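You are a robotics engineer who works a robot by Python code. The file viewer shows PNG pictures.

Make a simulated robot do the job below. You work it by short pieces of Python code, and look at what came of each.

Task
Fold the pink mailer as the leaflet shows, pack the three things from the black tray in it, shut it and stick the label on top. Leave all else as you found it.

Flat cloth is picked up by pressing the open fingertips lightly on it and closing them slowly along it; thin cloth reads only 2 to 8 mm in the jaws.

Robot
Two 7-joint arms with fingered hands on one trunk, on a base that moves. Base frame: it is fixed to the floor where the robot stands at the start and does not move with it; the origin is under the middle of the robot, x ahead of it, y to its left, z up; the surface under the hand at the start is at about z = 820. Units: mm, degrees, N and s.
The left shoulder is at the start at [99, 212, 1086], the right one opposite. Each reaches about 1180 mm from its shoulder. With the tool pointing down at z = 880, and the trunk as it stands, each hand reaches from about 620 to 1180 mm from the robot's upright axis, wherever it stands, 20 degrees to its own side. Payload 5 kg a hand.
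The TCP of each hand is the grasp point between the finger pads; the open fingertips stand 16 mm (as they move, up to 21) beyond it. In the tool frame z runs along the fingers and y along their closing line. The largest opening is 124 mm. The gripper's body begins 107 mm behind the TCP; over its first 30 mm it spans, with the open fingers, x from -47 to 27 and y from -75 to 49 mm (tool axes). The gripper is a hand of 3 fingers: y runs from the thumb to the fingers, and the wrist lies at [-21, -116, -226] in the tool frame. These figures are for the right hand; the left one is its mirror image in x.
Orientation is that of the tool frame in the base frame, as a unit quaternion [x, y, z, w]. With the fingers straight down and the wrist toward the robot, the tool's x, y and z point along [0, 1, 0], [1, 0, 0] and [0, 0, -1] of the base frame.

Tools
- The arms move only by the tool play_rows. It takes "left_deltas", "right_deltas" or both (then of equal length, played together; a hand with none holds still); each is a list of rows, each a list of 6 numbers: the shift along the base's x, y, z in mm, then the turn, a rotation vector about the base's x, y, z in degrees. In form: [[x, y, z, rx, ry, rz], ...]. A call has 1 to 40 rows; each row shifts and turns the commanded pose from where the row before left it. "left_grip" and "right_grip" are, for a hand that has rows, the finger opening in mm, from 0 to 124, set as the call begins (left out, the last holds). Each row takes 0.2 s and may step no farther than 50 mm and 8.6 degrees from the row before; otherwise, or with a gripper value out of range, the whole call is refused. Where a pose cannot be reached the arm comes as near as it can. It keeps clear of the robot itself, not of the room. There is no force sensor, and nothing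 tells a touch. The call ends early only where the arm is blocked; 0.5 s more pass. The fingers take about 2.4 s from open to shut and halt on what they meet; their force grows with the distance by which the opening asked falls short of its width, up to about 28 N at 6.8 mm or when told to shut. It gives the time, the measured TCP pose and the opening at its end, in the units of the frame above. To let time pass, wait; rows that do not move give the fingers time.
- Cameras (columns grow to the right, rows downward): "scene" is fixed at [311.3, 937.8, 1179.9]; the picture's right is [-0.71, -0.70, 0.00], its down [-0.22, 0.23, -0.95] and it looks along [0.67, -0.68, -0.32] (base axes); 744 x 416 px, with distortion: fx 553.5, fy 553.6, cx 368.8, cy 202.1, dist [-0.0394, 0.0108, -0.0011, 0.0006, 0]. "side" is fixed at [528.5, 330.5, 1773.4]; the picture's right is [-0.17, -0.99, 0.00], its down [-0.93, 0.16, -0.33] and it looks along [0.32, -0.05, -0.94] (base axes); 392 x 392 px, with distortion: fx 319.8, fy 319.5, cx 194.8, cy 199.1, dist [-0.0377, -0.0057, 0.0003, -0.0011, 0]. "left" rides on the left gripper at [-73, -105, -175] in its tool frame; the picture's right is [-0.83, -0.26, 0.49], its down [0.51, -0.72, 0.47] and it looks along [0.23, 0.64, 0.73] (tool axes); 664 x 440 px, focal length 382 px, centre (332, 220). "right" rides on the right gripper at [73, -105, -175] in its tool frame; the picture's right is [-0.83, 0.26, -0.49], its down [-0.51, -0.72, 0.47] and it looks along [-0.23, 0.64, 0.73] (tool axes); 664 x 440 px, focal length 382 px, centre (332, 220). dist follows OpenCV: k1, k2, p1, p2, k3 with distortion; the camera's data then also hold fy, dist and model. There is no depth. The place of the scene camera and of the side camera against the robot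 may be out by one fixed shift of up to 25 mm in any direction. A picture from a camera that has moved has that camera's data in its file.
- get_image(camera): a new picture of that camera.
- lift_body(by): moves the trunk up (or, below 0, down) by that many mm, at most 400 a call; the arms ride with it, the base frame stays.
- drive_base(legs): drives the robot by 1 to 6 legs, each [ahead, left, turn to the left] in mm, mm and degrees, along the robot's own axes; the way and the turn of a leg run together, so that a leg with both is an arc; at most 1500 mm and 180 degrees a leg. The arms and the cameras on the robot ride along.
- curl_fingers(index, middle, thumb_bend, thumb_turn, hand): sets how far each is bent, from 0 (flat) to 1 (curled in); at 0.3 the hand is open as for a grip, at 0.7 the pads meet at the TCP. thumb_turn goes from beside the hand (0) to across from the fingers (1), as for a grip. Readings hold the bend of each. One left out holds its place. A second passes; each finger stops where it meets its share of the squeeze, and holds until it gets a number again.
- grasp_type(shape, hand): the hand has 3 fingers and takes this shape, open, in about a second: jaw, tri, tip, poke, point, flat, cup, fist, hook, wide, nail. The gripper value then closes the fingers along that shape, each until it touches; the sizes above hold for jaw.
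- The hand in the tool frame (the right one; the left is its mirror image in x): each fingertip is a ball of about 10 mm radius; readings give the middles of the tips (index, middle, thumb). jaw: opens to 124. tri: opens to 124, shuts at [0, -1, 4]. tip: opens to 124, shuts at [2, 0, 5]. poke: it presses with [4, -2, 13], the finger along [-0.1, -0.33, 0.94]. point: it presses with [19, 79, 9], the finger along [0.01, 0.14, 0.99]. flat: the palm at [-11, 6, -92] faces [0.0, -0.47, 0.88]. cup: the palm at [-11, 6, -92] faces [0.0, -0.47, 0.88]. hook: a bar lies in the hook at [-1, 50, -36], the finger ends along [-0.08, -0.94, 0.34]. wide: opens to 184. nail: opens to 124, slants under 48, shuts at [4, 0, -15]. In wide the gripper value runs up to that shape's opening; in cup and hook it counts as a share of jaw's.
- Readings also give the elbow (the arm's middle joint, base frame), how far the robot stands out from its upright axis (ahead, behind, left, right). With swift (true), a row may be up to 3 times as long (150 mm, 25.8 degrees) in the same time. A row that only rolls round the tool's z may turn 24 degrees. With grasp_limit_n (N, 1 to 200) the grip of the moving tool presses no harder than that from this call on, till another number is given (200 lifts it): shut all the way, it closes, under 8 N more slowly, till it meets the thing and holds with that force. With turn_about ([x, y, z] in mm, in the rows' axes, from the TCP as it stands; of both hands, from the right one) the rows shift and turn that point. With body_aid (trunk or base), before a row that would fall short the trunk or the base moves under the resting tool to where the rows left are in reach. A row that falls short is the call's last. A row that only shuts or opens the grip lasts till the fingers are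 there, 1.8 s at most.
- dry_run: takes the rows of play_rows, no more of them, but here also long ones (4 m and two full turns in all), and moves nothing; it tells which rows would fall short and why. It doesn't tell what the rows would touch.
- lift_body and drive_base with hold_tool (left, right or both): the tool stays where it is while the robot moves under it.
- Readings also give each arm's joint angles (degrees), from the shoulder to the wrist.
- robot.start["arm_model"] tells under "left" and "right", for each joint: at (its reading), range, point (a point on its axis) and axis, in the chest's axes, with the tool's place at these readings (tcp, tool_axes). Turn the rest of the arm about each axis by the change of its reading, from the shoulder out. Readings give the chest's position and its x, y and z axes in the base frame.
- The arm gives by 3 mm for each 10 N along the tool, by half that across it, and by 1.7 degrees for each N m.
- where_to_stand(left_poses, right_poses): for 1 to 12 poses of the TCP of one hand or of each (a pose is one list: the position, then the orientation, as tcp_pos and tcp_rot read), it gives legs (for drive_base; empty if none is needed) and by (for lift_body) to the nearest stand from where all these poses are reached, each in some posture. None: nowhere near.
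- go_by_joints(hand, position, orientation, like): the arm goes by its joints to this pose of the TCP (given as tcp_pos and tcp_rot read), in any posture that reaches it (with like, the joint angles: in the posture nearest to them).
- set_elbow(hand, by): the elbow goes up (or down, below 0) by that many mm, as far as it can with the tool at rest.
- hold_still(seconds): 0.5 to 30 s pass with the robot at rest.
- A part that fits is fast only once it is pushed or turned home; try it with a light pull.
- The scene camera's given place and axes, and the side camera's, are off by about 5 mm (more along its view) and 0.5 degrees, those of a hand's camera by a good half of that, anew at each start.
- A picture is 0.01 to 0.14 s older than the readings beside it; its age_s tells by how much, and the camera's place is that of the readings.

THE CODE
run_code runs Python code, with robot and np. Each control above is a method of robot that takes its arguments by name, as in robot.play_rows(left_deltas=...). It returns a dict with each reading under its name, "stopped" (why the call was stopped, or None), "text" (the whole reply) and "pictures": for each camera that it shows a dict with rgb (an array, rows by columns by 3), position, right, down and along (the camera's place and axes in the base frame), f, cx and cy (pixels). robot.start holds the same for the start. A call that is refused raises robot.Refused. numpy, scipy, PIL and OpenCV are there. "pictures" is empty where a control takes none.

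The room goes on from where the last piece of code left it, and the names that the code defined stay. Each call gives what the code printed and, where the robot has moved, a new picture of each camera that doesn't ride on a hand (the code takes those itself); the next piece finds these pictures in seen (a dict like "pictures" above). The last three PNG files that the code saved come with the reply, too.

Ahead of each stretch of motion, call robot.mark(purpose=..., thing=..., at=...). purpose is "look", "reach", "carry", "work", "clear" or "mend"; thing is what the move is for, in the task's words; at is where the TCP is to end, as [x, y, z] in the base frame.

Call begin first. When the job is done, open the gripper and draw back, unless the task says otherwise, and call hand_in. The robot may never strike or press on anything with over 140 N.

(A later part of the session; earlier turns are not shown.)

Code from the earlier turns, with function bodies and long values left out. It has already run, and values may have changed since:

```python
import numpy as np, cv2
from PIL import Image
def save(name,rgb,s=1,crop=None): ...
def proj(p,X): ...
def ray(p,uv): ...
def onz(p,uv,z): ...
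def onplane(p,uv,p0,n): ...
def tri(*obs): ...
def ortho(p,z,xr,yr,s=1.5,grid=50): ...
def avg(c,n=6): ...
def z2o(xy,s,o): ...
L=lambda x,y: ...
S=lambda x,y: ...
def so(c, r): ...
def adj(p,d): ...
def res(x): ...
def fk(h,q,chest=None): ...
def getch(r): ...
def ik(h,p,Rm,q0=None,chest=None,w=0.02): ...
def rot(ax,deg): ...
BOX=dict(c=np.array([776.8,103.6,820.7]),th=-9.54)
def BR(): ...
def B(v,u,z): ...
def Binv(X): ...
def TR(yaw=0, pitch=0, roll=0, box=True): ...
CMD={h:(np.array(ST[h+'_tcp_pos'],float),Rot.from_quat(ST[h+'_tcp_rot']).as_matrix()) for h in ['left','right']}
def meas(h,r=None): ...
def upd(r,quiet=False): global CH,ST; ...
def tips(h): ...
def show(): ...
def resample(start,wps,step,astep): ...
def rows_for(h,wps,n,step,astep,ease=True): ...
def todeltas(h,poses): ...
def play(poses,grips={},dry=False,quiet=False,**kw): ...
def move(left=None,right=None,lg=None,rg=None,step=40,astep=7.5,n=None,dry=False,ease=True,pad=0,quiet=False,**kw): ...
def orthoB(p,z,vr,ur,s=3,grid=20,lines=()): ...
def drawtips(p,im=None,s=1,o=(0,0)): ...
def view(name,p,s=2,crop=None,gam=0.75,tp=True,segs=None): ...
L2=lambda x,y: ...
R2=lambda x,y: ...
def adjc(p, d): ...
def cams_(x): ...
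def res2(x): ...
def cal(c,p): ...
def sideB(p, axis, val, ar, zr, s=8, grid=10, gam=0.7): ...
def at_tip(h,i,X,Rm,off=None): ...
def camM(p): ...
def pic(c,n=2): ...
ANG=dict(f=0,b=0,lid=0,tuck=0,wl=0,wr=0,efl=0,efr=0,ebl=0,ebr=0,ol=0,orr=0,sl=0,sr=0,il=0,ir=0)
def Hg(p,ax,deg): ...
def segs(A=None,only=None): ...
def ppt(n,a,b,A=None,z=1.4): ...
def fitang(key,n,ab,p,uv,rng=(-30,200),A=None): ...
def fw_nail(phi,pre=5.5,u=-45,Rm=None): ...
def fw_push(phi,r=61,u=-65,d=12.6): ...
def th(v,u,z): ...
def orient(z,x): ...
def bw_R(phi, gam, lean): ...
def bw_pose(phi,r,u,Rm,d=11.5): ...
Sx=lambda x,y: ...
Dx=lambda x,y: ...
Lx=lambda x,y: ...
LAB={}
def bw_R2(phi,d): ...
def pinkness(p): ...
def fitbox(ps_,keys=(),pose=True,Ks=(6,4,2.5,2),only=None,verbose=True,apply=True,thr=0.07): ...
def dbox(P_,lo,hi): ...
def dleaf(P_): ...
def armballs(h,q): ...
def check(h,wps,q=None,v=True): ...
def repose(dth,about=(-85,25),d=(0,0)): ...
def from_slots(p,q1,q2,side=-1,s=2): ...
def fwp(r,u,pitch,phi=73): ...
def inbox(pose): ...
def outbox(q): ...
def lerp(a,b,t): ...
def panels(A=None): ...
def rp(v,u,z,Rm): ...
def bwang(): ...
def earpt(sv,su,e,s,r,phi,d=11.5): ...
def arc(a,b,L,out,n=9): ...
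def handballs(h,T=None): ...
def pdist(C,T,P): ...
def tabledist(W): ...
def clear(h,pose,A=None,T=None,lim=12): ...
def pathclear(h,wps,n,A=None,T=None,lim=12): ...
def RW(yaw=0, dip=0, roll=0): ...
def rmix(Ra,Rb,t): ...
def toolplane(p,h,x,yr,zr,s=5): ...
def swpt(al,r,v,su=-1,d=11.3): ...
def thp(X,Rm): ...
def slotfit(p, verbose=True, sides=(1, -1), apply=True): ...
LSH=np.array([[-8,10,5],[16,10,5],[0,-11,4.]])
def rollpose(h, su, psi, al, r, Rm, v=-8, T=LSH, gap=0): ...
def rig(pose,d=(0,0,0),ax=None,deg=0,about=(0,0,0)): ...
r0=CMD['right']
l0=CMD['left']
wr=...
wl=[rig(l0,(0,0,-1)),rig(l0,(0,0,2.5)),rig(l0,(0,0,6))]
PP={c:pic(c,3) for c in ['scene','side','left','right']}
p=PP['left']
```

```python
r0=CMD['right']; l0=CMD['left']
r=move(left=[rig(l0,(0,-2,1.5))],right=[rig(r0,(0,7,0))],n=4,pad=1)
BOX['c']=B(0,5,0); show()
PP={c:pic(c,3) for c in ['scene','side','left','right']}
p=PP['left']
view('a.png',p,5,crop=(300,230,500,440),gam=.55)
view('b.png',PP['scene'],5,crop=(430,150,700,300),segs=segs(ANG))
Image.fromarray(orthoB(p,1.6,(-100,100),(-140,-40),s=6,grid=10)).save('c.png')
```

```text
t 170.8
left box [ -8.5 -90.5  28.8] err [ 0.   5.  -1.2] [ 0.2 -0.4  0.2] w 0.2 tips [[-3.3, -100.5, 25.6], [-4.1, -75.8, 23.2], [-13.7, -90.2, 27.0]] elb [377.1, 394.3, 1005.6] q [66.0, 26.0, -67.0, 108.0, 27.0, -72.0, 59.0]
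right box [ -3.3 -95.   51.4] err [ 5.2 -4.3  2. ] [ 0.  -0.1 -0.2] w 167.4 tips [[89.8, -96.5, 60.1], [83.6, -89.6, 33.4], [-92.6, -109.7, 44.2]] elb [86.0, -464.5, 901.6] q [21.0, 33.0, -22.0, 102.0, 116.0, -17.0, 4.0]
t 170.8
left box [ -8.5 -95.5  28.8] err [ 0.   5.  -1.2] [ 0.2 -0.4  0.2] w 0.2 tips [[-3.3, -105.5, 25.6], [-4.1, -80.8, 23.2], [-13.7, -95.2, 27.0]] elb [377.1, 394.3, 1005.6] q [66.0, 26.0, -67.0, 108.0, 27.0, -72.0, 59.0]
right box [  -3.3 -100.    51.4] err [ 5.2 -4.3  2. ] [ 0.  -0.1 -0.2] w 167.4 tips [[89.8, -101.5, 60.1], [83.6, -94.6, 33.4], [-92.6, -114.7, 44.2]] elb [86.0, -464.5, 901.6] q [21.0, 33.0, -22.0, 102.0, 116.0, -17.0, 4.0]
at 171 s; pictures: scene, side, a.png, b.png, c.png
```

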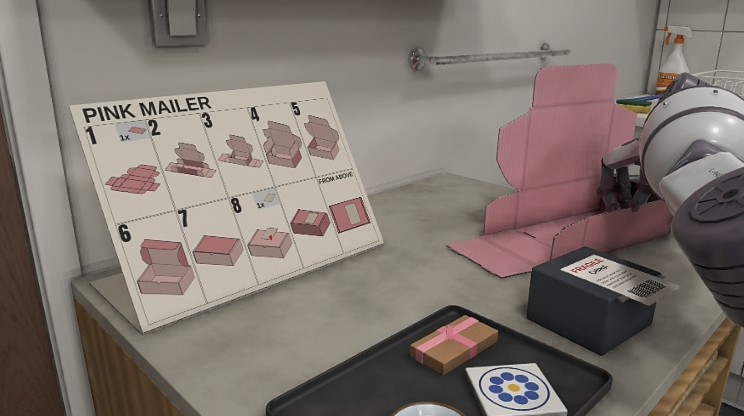

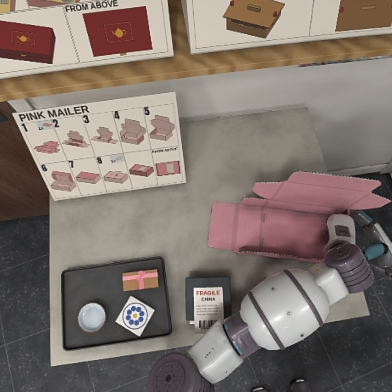

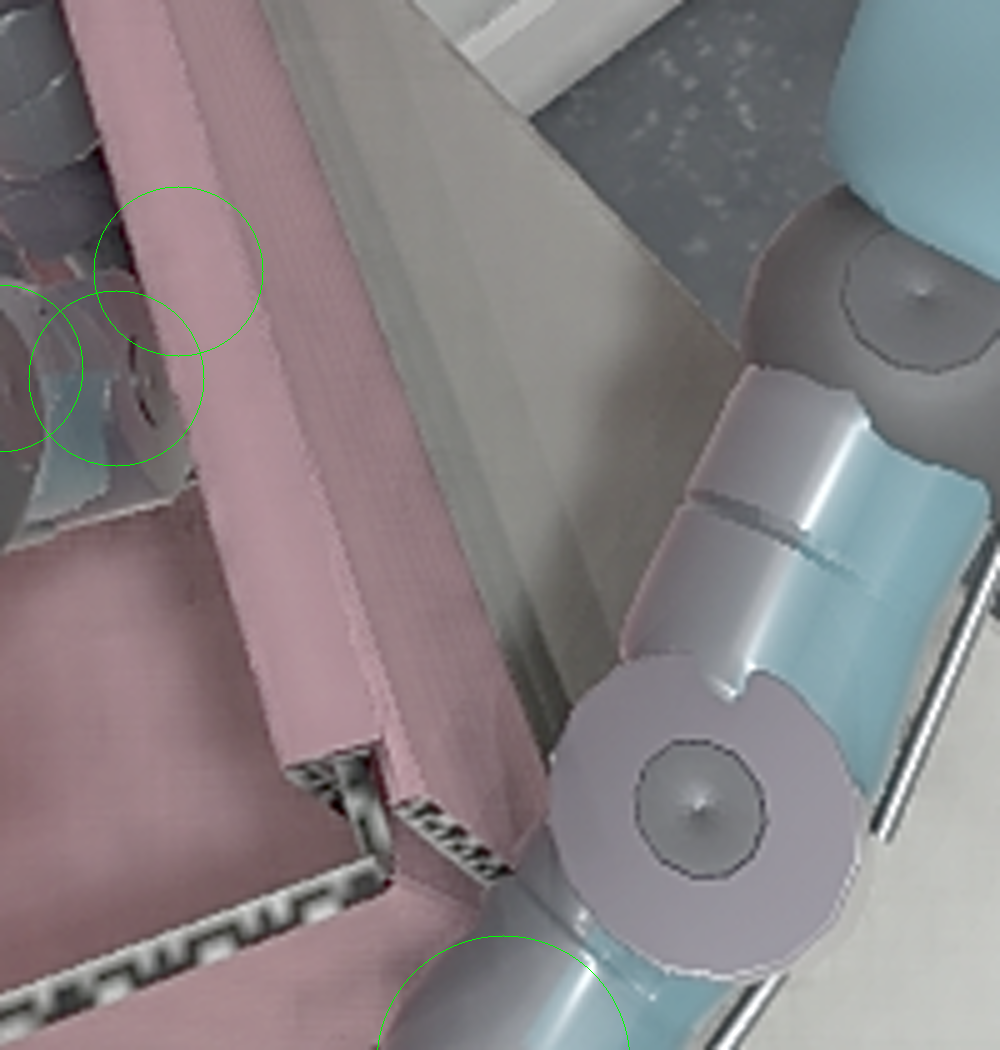

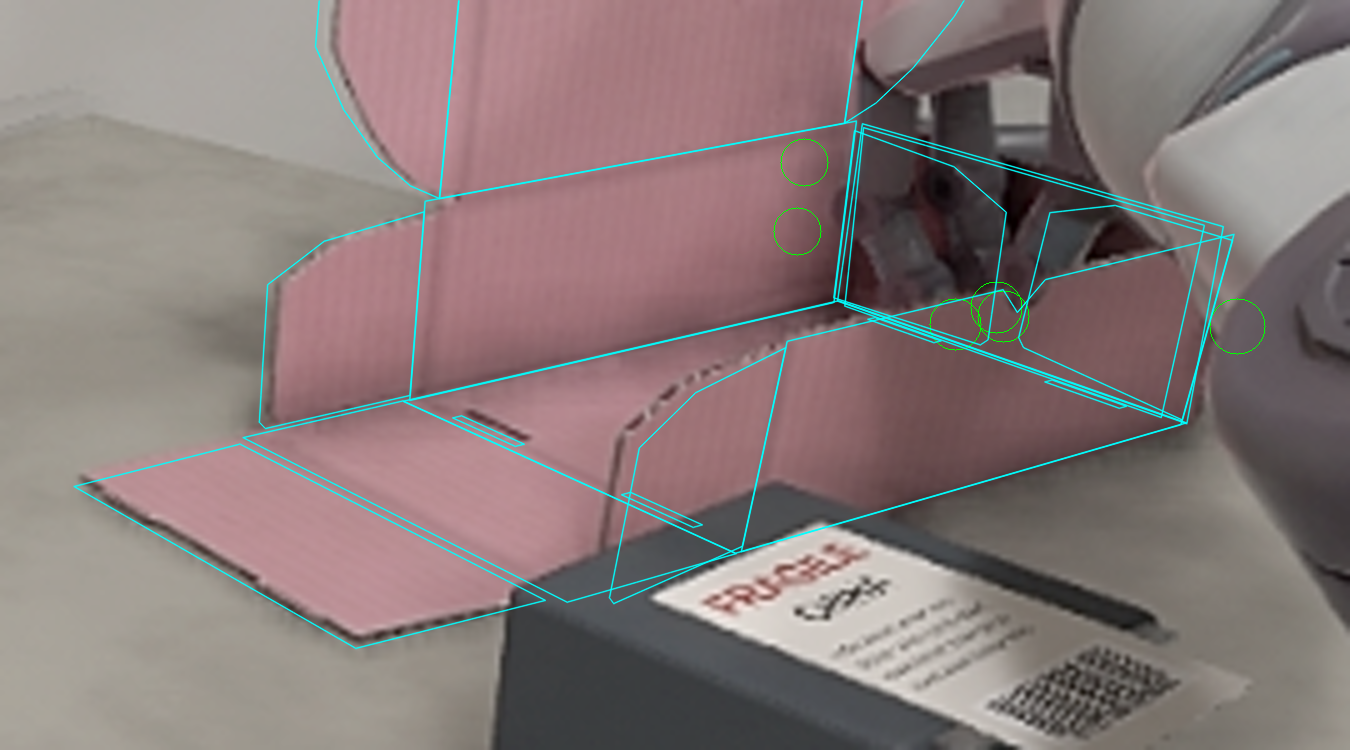

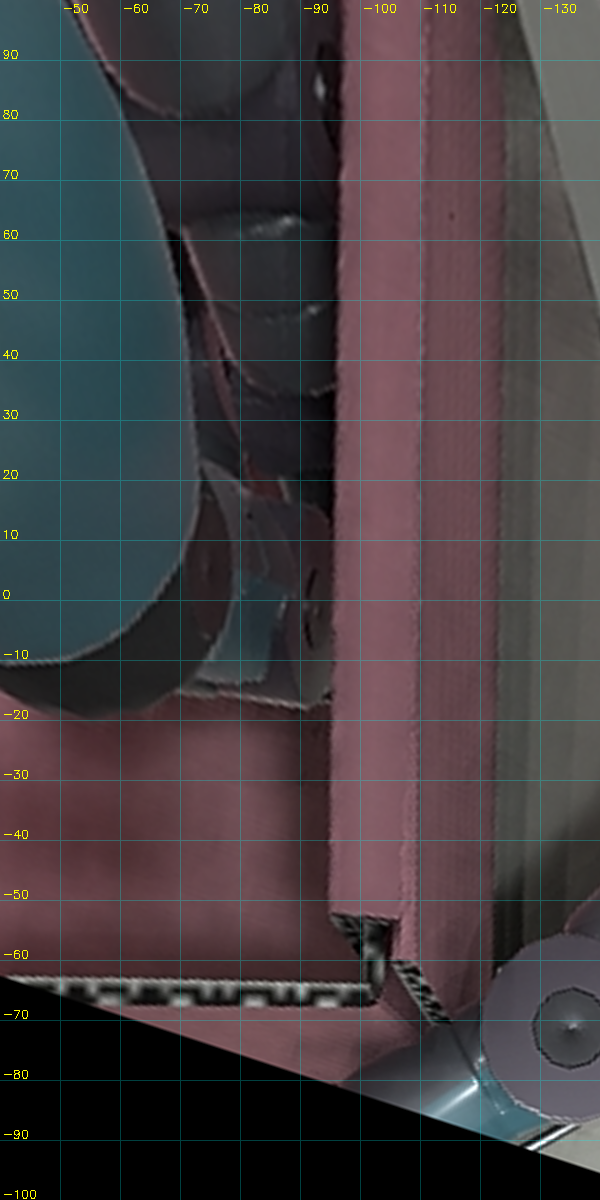

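```python
r0=CMD['right']; l0=CMD['left']
r=move(left=[rig(l0,(0,-3,0))],right=[rig(r0,(0,2,0))],n=2,pad=2)
PP={c:pic(c,3) for c in ['left']}
p=PP['left']
view('a.png',p,5,crop=(300,230,500,440),gam=.55)
Image.fromarray(orthoB(p,1.6,(-100,100),(-140,-40),s=6,grid=10)).save('c.png')
```

```text
t 171.7
left box [ -7.5 -98.4  28.5] err [ 0.9  5.1 -1.5] [ 0.1 -0.3  0.4] w 0.2 tips [[-2.3, -108.3, 25.3], [-3.2, -83.7, 22.8], [-13.6, -96.8, 26.8]] elb [377.1, 392.7, 1006.1] q [66.0, 26.0, -67.0, 108.0, 27.0, -72.0, 59.0]
right box [  -4.4 -100.1   49.8] err [ 4.1 -6.3  0.4] [-0.1 -0.2 -0.1] w 167.7 tips [[88.6, -101.5, 58.7], [82.5, -94.7, 32.0], [-93.7, -114.8, 42.4]] elb [91.4, -463.5, 902.9] q [21.0, 33.0, -22.0, 102.0, 116.0, -17.0, 4.0]
at 172 s; pictures: scene, side, a.png, c.png
```

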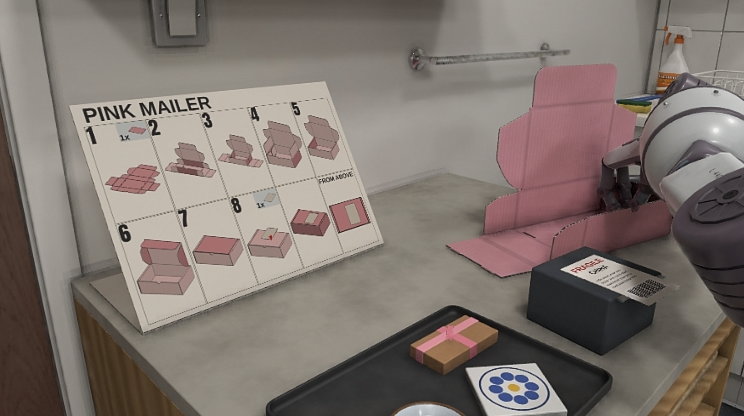

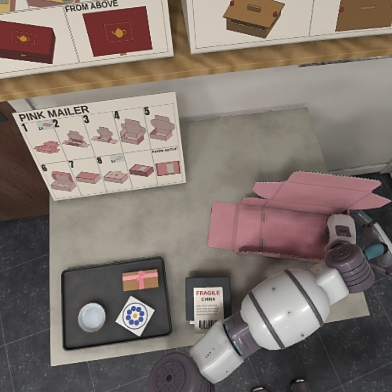

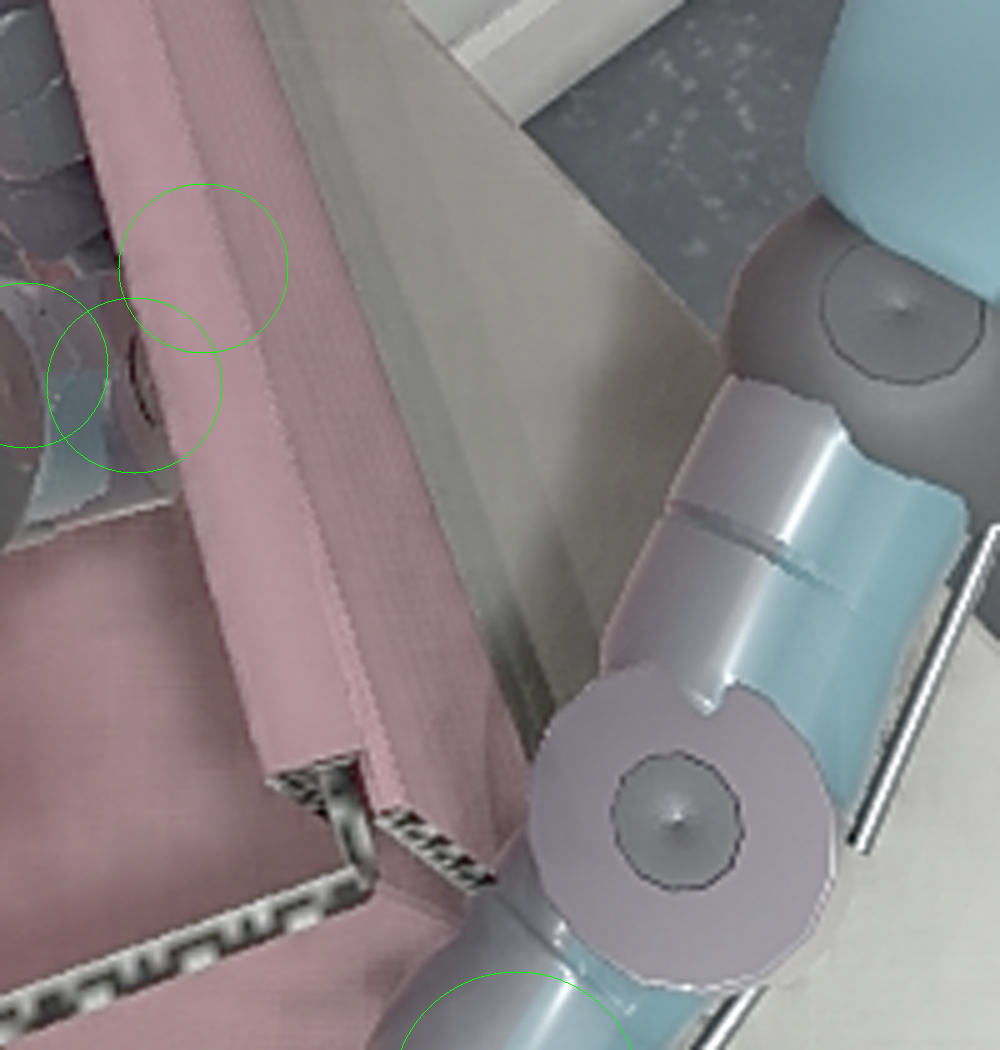

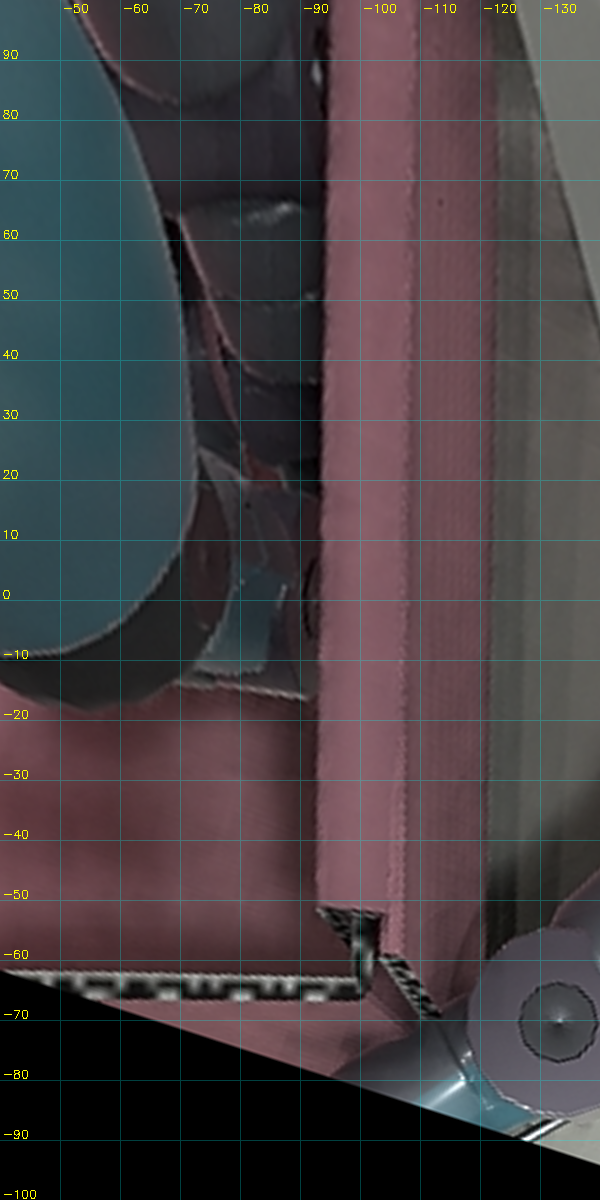

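```python
robot.mark(purpose='clear',thing='pink mailer: right inner flap',at=B(-7,-62,30).tolist())
r=move(left=[(B(-8,-90,29),TR(0,0,-10)),(B(-8,-64,30),TR(0,0,-14))],n=4,pad=1)
PP={c:pic(c,3) for c in ['scene','side','left']}
p=PP['left']
view('a.png',p,3,crop=(230,60,664,440),gam=.6)
Image.fromarray(orthoB(p,1.6,(-100,100),(-140,-40),s=6,grid=10)).save('c.png')
```

```text
t 172.9
left box [ -7.9 -63.2  29.1] err [ 0.1  0.8 -0.9] [ 0.2 -0.1 -0. ] w 0.2 tips [[-2.8, -73.4, 26.6], [-3.4, -49.0, 22.4], [-14.0, -63.1, 27.2]] elb [359.4, 428.9, 1011.3] q [64.0, 31.0, -64.0, 108.0, 32.0, -66.0, 56.0]
right box [ -6.2 -95.2  49.3] err [ 2.3 -1.4 -0.1] [-0.1 -0.2 -0.1] w 167.1 tips [[86.9, -97.5, 56.4], [80.7, -89.8, 31.5], [-94.9, -110.0, 41.7]] elb [86.9, -460.6, 898.6] q [21.0, 33.0, -22.0, 102.0, 116.0, -17.0, 4.0]
at 173 s; pictures: scene, side, a.png, c.png
```

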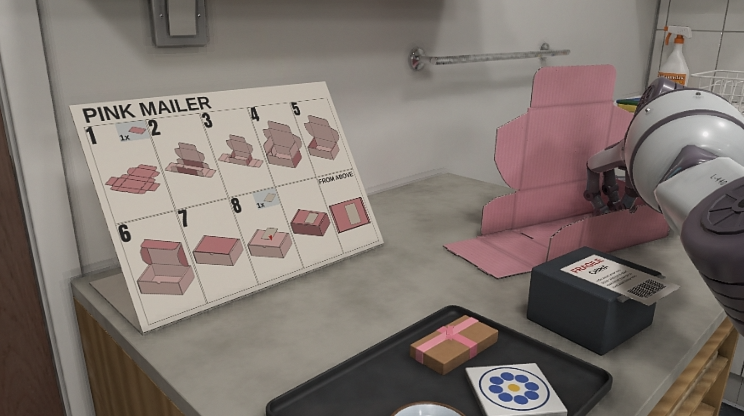

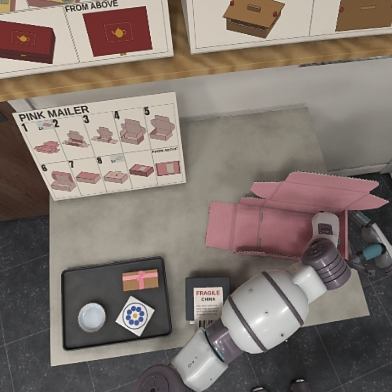

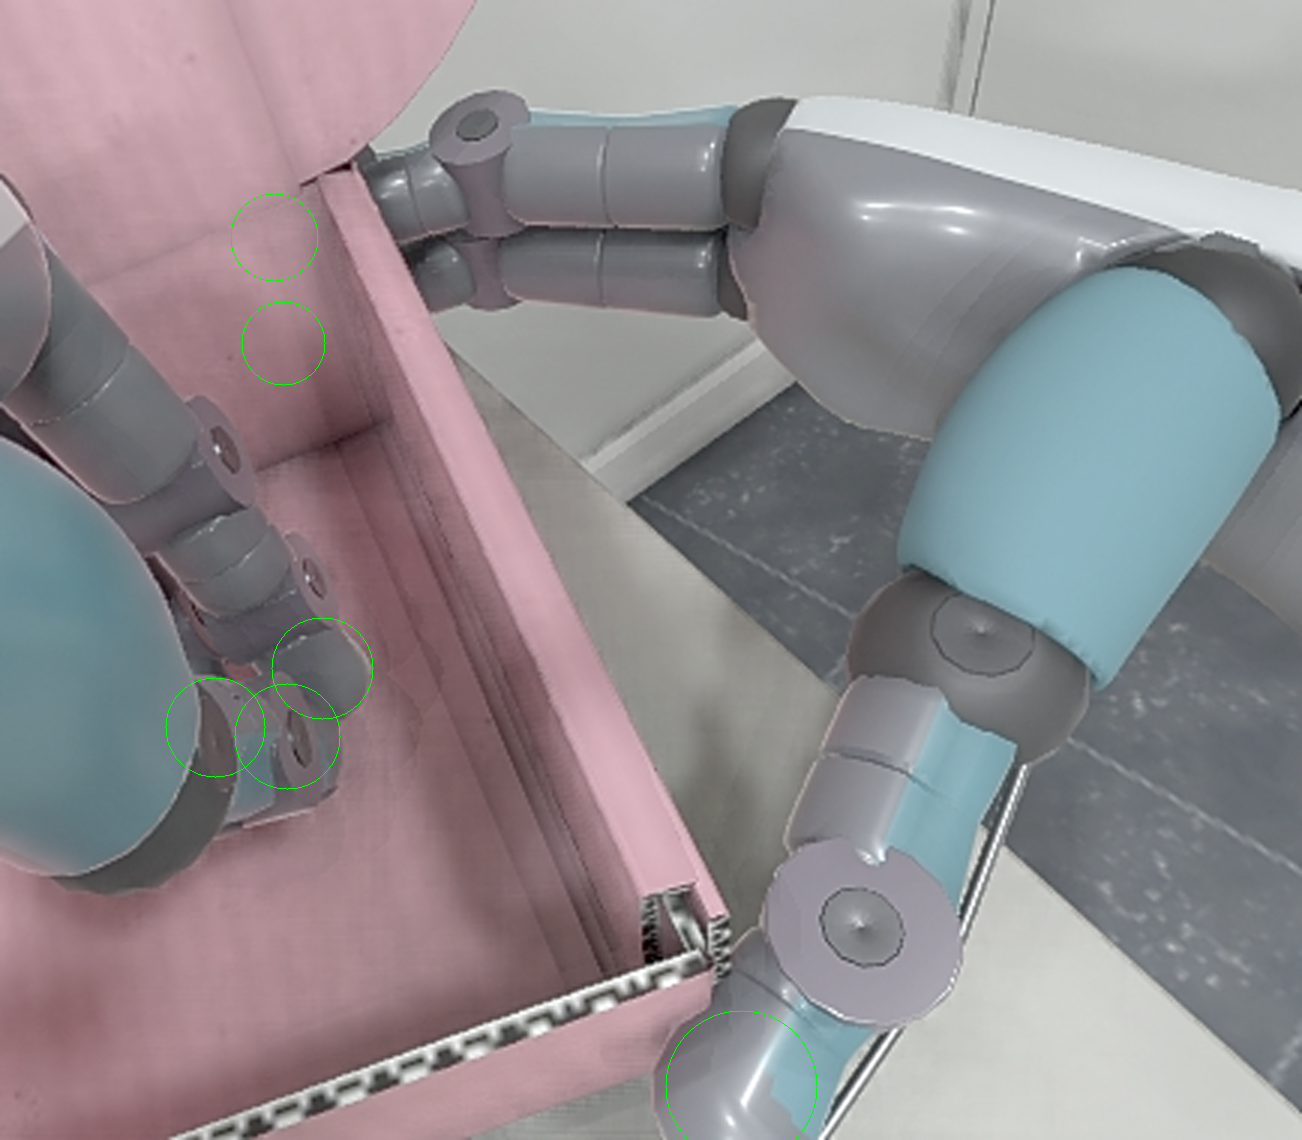

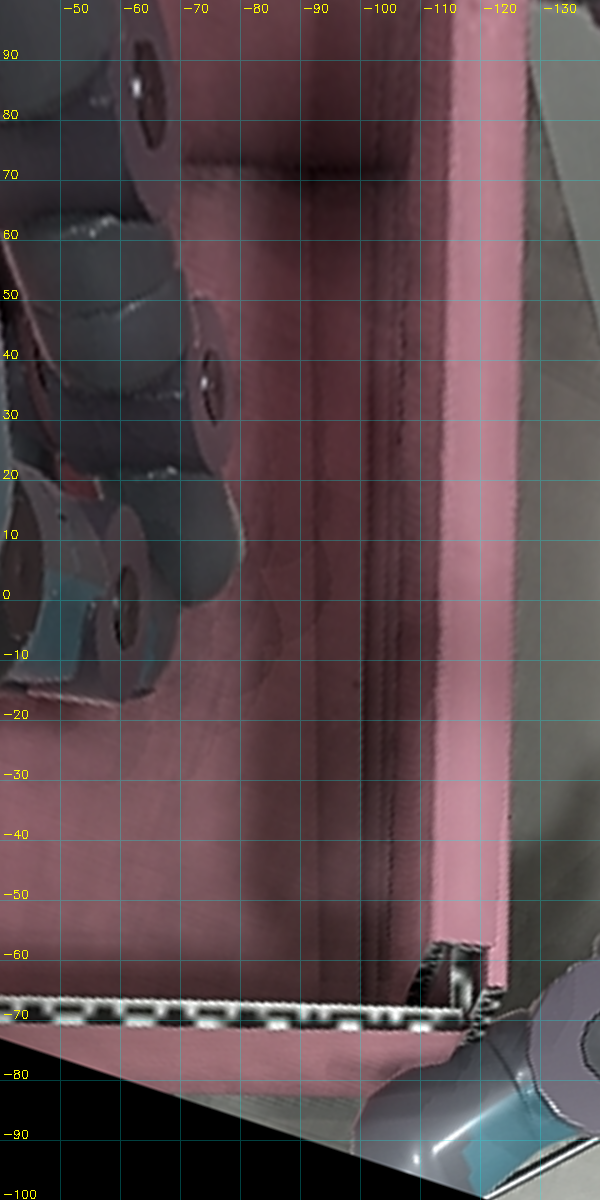

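```python
repose(-1.2,about=(0,-119),d=(-4.5,6.0)); ANG.update(b=90,f=86,lid=1,efl=-8,ebl=0,ol=0)
x=fitbox([PP['scene'],PP['side']],keys=['b','f','efl','ebl'],only=['base','b','lid','tuck','wl','ebl','ol','il','f','efl'],apply=False)
view('a.png',PP['scene'],4,crop=(420,40,744,300),segs=segs(ANG))
view('b.png',PP['side'],5,crop=(180,140,392,310),segs=segs(ANG))
PTL=np.array([-18.6,79.3,0]); TPT=[[18,78,.5],[-14,-9.5,-69],[22,37.5,-33]]
def lp(v,u,z,Rm): return at_tip('left',0,(v,u,z),Rm,off=PTL)
Rb=TR(-8,-18,-25); Rn=TR(-8,-18,-12)
e0=[(B(-10,-45,65),TR(0,0,-12)),(B(-14,20,118),TR(-3,0,-14)),(B(-10,130,128),TR(-6,-5,-18)),(B(8,215,122),Rb)]
e1=[lp(100,205,70,Rb),lp(100,176,45,Rb)]
e2=[lp(*X,Rb) for X in [(80,171,43),(58,165,43),(40,150,43),(31,128,43),(33,105,43),(42,88,43),(50,79,43)]]
e3=[lp(36,110,46,Rb),lp(15,160,52,Rb),lp(-30,185,75,Rn),lp(-80,185,88,Rn),lp(-108,177,72,Rn),lp(-108,170,47,Rn)]
e4=[lp(*X,Rn) for X in [(-84,169,45),(-60,165,45),(-42,150,45),(-33,128,45),(-35,105,45),(-44,88,45),(-52,79,45)]]
check('left',e0+e1+e2+e3+e4)
for ps in e0: print(clear('left',ps,None,LSH*[-1,1,1]))
for ps in e1+e2+e3+e4: print(Binv(ps[0]+ps[1]@PTL).round(0),clear('left',ps,None,TPT))
print({k:Binv(np.r_[v[:2],820]).round(0) for k,v in LAB.items()}, Binv(np.array([616,234,820.])))
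```

```text
fit d [-3.93 -0.75 -0.49] {'b': 90.3, 'f': 93.5, 'efl': -4.6, 'ebl': -2.0} n 366 med 0.41
[-10. -45.  65.] [ 67.  33. -63. 111.  36. -69.  54.] err 0.0 elb [ 366.  447. 1033.] {}
[-14.  20. 118.] [ 70.  40. -59. 112.  48. -66.  46.] err 0.0 elb [ 355.  498. 1072.] {}
[-10. 130. 128.] [ 70.  46. -53. 102.  68. -64.  26.] err 0.0 elb [ 334.  537. 1099.] {}
[  8. 215. 122.] [ 75.  41. -50.  80.  86. -78.   5.] err 0.0 elb [ 373.  507. 1110.] {}
[ 29. 242.  84.] [ 75.  39. -51.  71.  85. -77.  -2.] err 0.0 elb [ 385.  489. 1103.] {}
[ 29. 213.  59.] [ 74.  38. -52.  73.  84. -75.   0.] err 0.0 elb [ 382.  481. 1089.] {}
[  9. 208.  57.] [ 72.  40. -51.  77.  84. -74.   2.] err 0.0 elb [ 367.  495. 1085.] {}
[-13. 202.  57.] [ 70.  42. -51.  82.  84. -73.   4.] err 0.0 elb [ 351.  511. 1083.] {}
[-31. 187.  57.] [ 68.  44. -51.  86.  83. -73.   7.] err 0.0 elb [ 338.  521. 1081.] {}
[-40. 165.  57.] [ 68.  44. -52.  89.  82. -72.  10.] err 0.0 elb [ 334.  523. 1077.] {}
[-38. 142.  57.] [ 68.  43. -52.  91.  81. -72.  12.] err 0.0 elb [ 338.  515. 1073.] {}
[-29. 125.  57.] [ 68.  41. -53.  91.  80. -72.  14.] err 0.0 elb [ 347.  504. 1070.] {}
[-21. 116.  57.] [ 69.  40. -53.  90.  79. -72.  14.] err 0.0 elb [ 354.  496. 1068.] {}
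[-35. 147.  60.] [ 68.  43. -52.  90.  81. -72.  12.] err 0.0 elb [ 340.  515. 1075.] {}
[-56. 197.  66.] [ 67.  47. -50.  90.  84. -73.   8.] err 0.0 elb [ 319.  542. 1086.] {}
[-101.  219.   95.] [ 68.  54. -52. 103.  74. -75.  16.] err 0.0 elb [ 292.  579. 1117.] {}
[-151.  219.  108.] [ 65.  60. -50. 110.  75. -74.  18.] err 0.0 elb [ 255.  609. 1135.] {}
[-179.  211.   92.] [ 62.  62. -51. 114.  74. -72.  19.] err 0.0 elb [ 233.  621. 1138.] {}
[-179.  204.   67.] [ 61.  61. -52. 113.  72. -70.  20.] err 0.0 elb [ 233.  617. 1128.] {}
[-155.  203.   65.] [ 62.  58. -52. 110.  72. -71.  19.] err 0.0 elb [ 251.  603. 1118.] {}
[-131.  199.   65.] [ 64.  56. -53. 107.  71. -72.  18.] err 0.0 elb [ 271.  589. 1110.] {}
[-113.  184.   65.] [ 65.  53. -53. 106.  70. -73.  19.] err 0.0 elb [ 288.  574. 1102.] {}
[-104.  162.   65.] [ 66.  51. -54. 106.  69. -74.  21.] err 0.0 elb [ 300.  562. 1095.] {}
[-106.  139.   65.] [ 66.  49. -55. 108.  67. -75.  24.] err 0.0 elb [ 304.  555. 1089.] {}
[-115.  122.   65.] [ 65.  49. -55. 110.  66. -75.  26.] err 0.0 elb [ 303.  554. 1086.] {}
[-123.  113.   65.] [ 65.  49. -55. 112.  65. -75.  28.] err 0.0 elb [ 301.  555. 1084.] {}
{}
{}
{}
{}
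[100. 205.  70.] {}
[100. 176.  45.] {'ebl': ('ix8', 10)}
[ 80. 171.  43.] {'ebl': ('ix8', -10)}
[ 58. 165.  43.] {'ebl': ('ix6', 2)}
[ 40. 150.  43.] {}
[ 31. 128.  43.] {}
[ 33. 105.  43.] {}
[42. 88. 43.] {}
[50. 79. 43.] {'b': ('ix5', 8), 'lid': ('ix4', 7), 'wl': ('md1', 7)}
[ 36. 110.  46.] {}
[ 15. 160.  52.] {}
[-30. 185.  75.] {}
[-80. 185.  88.] {}
[-108.  177.   72.] {'efl': ('ix8', 10)}
[-108.  170.   47.] {'efl': ('ix6', 4)}
[-84. 169.  45.] {'efl': ('ix8', -8)}
[-60. 165.  45.] {}
[-42. 150.  45.] {}
[-33. 128.  45.] {}
[-35. 105.  45.] {'f': ('th7', 9), 'efl': ('th7', 11)}
[-44.  88.  45.] {'f': ('th8', 6)}
[-52.  79.  45.] {'f': ('th8', 2)}
{'FL': array([-199.,  287.,    0.]), 'FR': array([-187.,  211.,    0.]), 'NR': array([-299.,  194.,    0.]), 'bFR': array([-157.,  195.,    0.]), 'bFL': array([-176.,  310.,    0.])} [-138.48  199.84    0.  ]
at 173 s; pictures: a.png, b.png
```

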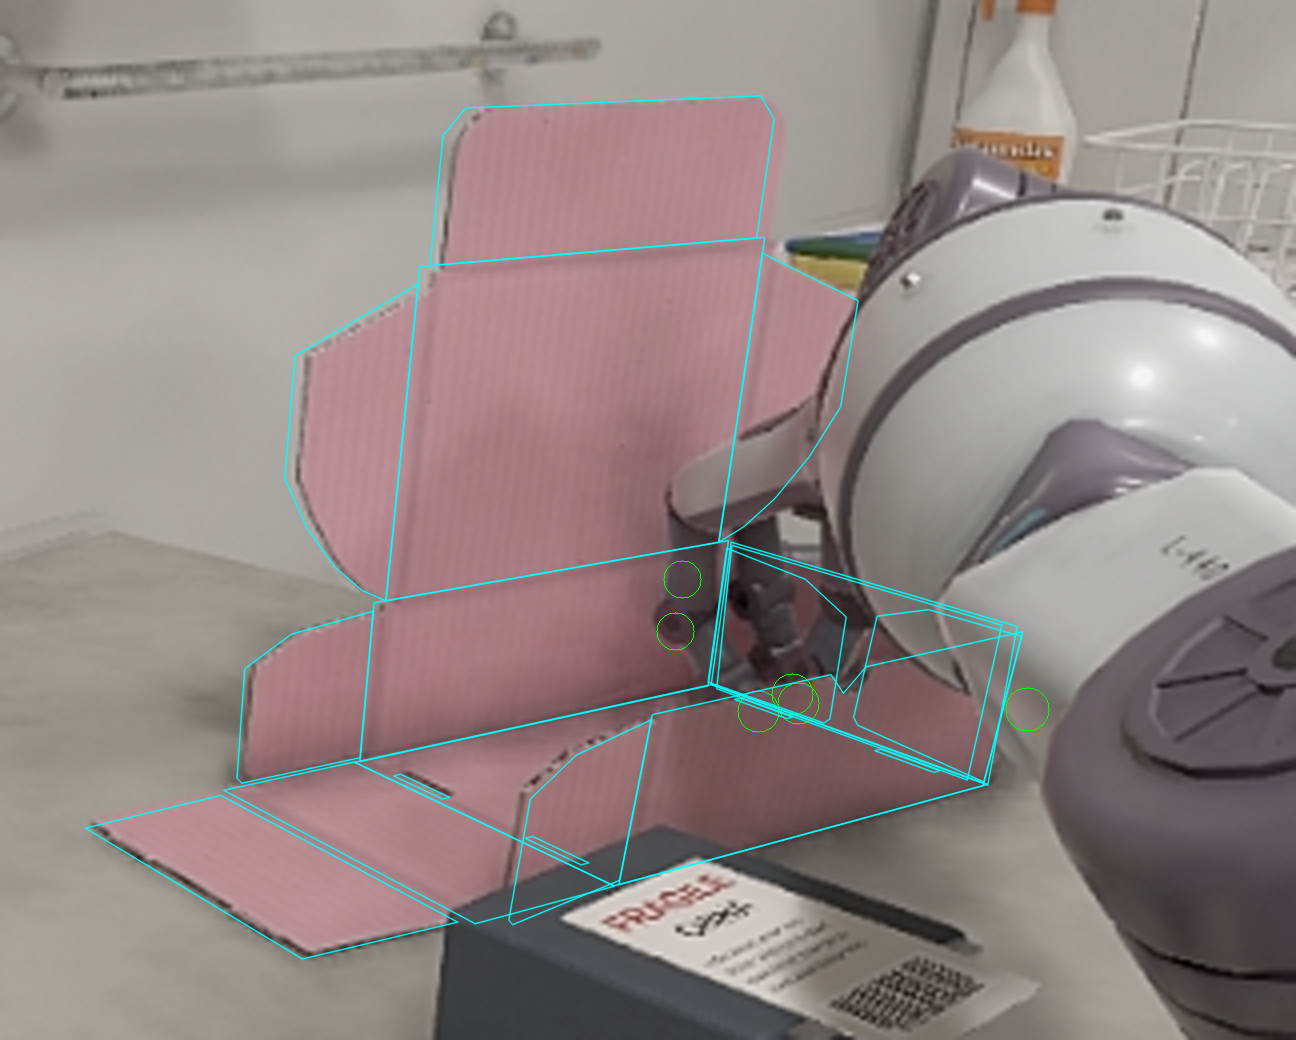

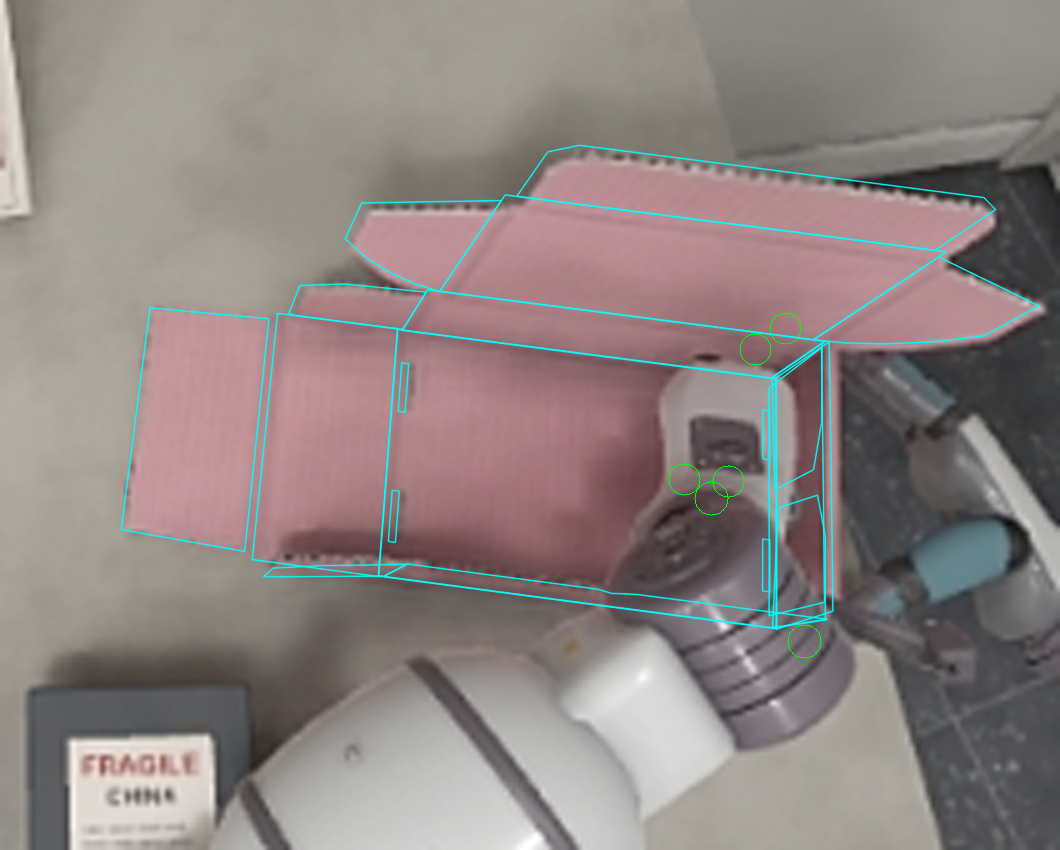

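```python
BOX['c']=BOX['c']+[-1.5,-0.5,0]; ANG.update(b=91,f=91,efl=-5,ebl=-1)
e2=[lp(*X,Rb) for X in [(80,171,43),(58,165,43),(40,150,43),(31,128,43),(33,105,43),(39,91,43),(45,84,43)]]
e4=[lp(*X,Rn) for X in [(-84,169,46),(-60,165,46),(-42,150,46),(-32,128,47),(-34,105,48),(-40,91,48),(-45,84,48)]]
robot.mark(purpose='reach',thing='pink mailer: rear left ear',at=e1[-1][0].tolist())
r=move(left=e0,n=10,quiet=True)
upd(robot.grasp_type(shape='point',hand='left'),True)
r=move(left=e1,n=4)
PP={c:pic(c,2) for c in ['scene','side','left']}
view('a.png',PP['left'],1.5,segs=segs(ANG))
view('b.png',PP['scene'],4,crop=(420,40,744,300),segs=segs(ANG))
```

```text
t 178.3
left box [ 30.8 214.6  58.6] err [ 0.4  0.2 -0.7] [ 0.  -0.   0.1] w 0.2 tips [[100.8, 177.1, 45.1], [48.8, 253.7, 114.4], [74.1, 196.5, 86.4]] elb [385.4, 490.4, 1105.0] q [76.0, 39.0, -57.0, 73.0, 87.0, -72.0, 1.0]
right box [  -0.8 -100.3   49.4] err [ 2.4 -1.3 -0. ] [-0.1 -0.2 -0.1] w 166.1 tips [[91.3, -100.0, 56.5], [86.5, -93.6, 30.9], [-89.2, -117.1, 41.8]] elb [88.7, -458.0, 901.9] q [21.0, 33.0, -22.0, 102.0, 116.0, -17.0, 4.0]
at 178 s; pictures: scene, side, a.png, b.png
```

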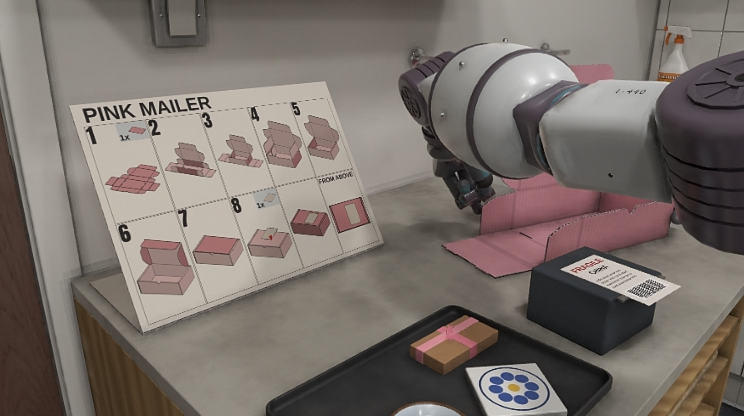

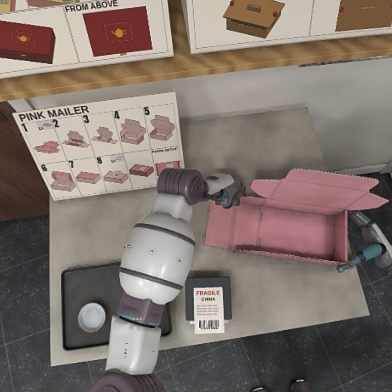

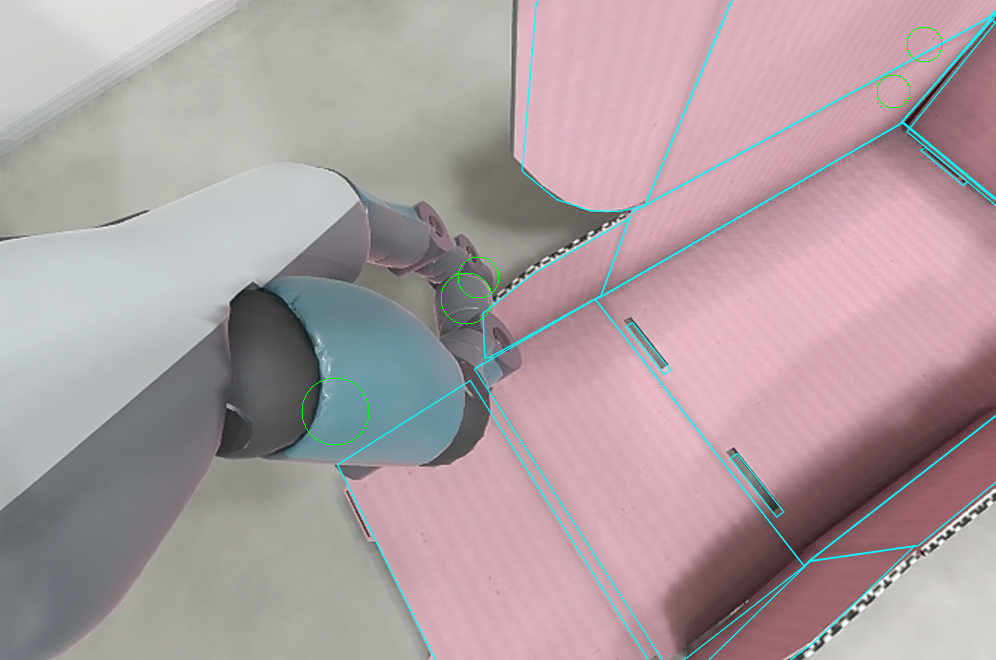

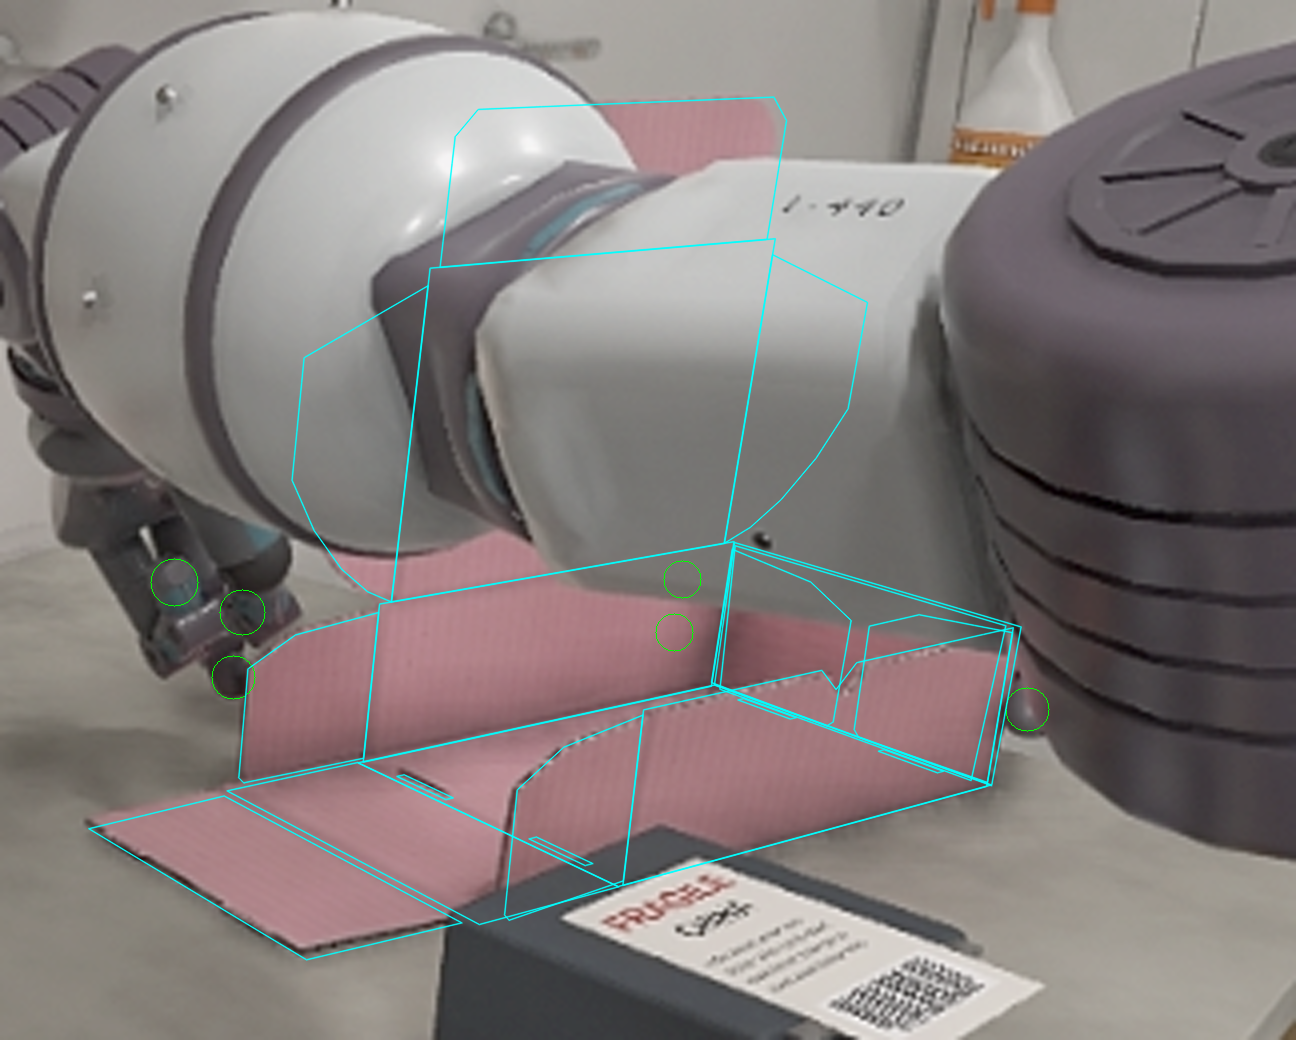

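```python
robot.mark(purpose='work',thing='pink mailer: fold the rear left ear',at=e2[-1][0].tolist())
r=move(left=e2,n=12,pad=1)
p1=pic('left',1); view('a.png',p1,1.5,segs=segs({**ANG,'ebl':145}))
robot.mark(purpose='reach',thing='pink mailer: front left ear',at=e3[-1][0].tolist())
r=move(left=e3,n=11)
PP={c:pic(c,2) for c in ['scene','side','left']}
ANG['ebl']=73
view('b.png',PP['left'],1.5,segs=segs(ANG))
view('c.png',PP['side'],5,crop=(180,140,392,310),segs=segs(ANG))
```

```text
t 181.2
left box [-27.1 122.9  57.7] err [-1.2  1.5  0.4] [ 0.  -0.   0.1] w 119.0 tips [[42.0, 86.1, 43.2], [-9.1, 162.0, 113.5], [16.2, 104.8, 85.5]] elb [349.8, 513.6, 1086.7] q [71.0, 42.0, -58.0, 91.0, 82.0, -68.0, 15.0]
right box [  -0.9 -100.4   49.5] err [ 2.3 -1.4  0.1] [-0.2 -0.2 -0.3] w 166.2 tips [[91.2, -100.2, 56.6], [86.4, -93.8, 31.1], [-89.3, -116.9, 41.9]] elb [90.5, -462.5, 900.1] q [21.0, 33.0, -22.0, 102.0, 116.0, -17.0, 4.0]
t 183.8
left box [-178.9  203.6   65.7] err [-0.7 -0.9 -1.4] [ 0.1  0.1 -0. ] w 0.0 tips [[-108.7, 169.3, 46.1], [-162.6, 229.0, 129.3], [-136.5, 179.4, 89.9]] elb [237.2, 623.2, 1148.9] q [65.0, 63.0, -58.0, 114.0, 74.0, -67.0, 21.0]
right box [  -1.  -100.4   49.5] err [ 2.2 -1.4  0.1] [-0.2 -0.2 -0. ] w 166.1 tips [[91.1, -99.9, 56.6], [86.3, -93.5, 31.1], [-89.3, -117.3, 41.9]] elb [90.2, -461.9, 898.3] q [21.0, 33.0, -22.0, 102.0, 116.0, -17.0, 4.0]
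at 184 s; pictures: scene, side, a.png, b.png, c.png
```

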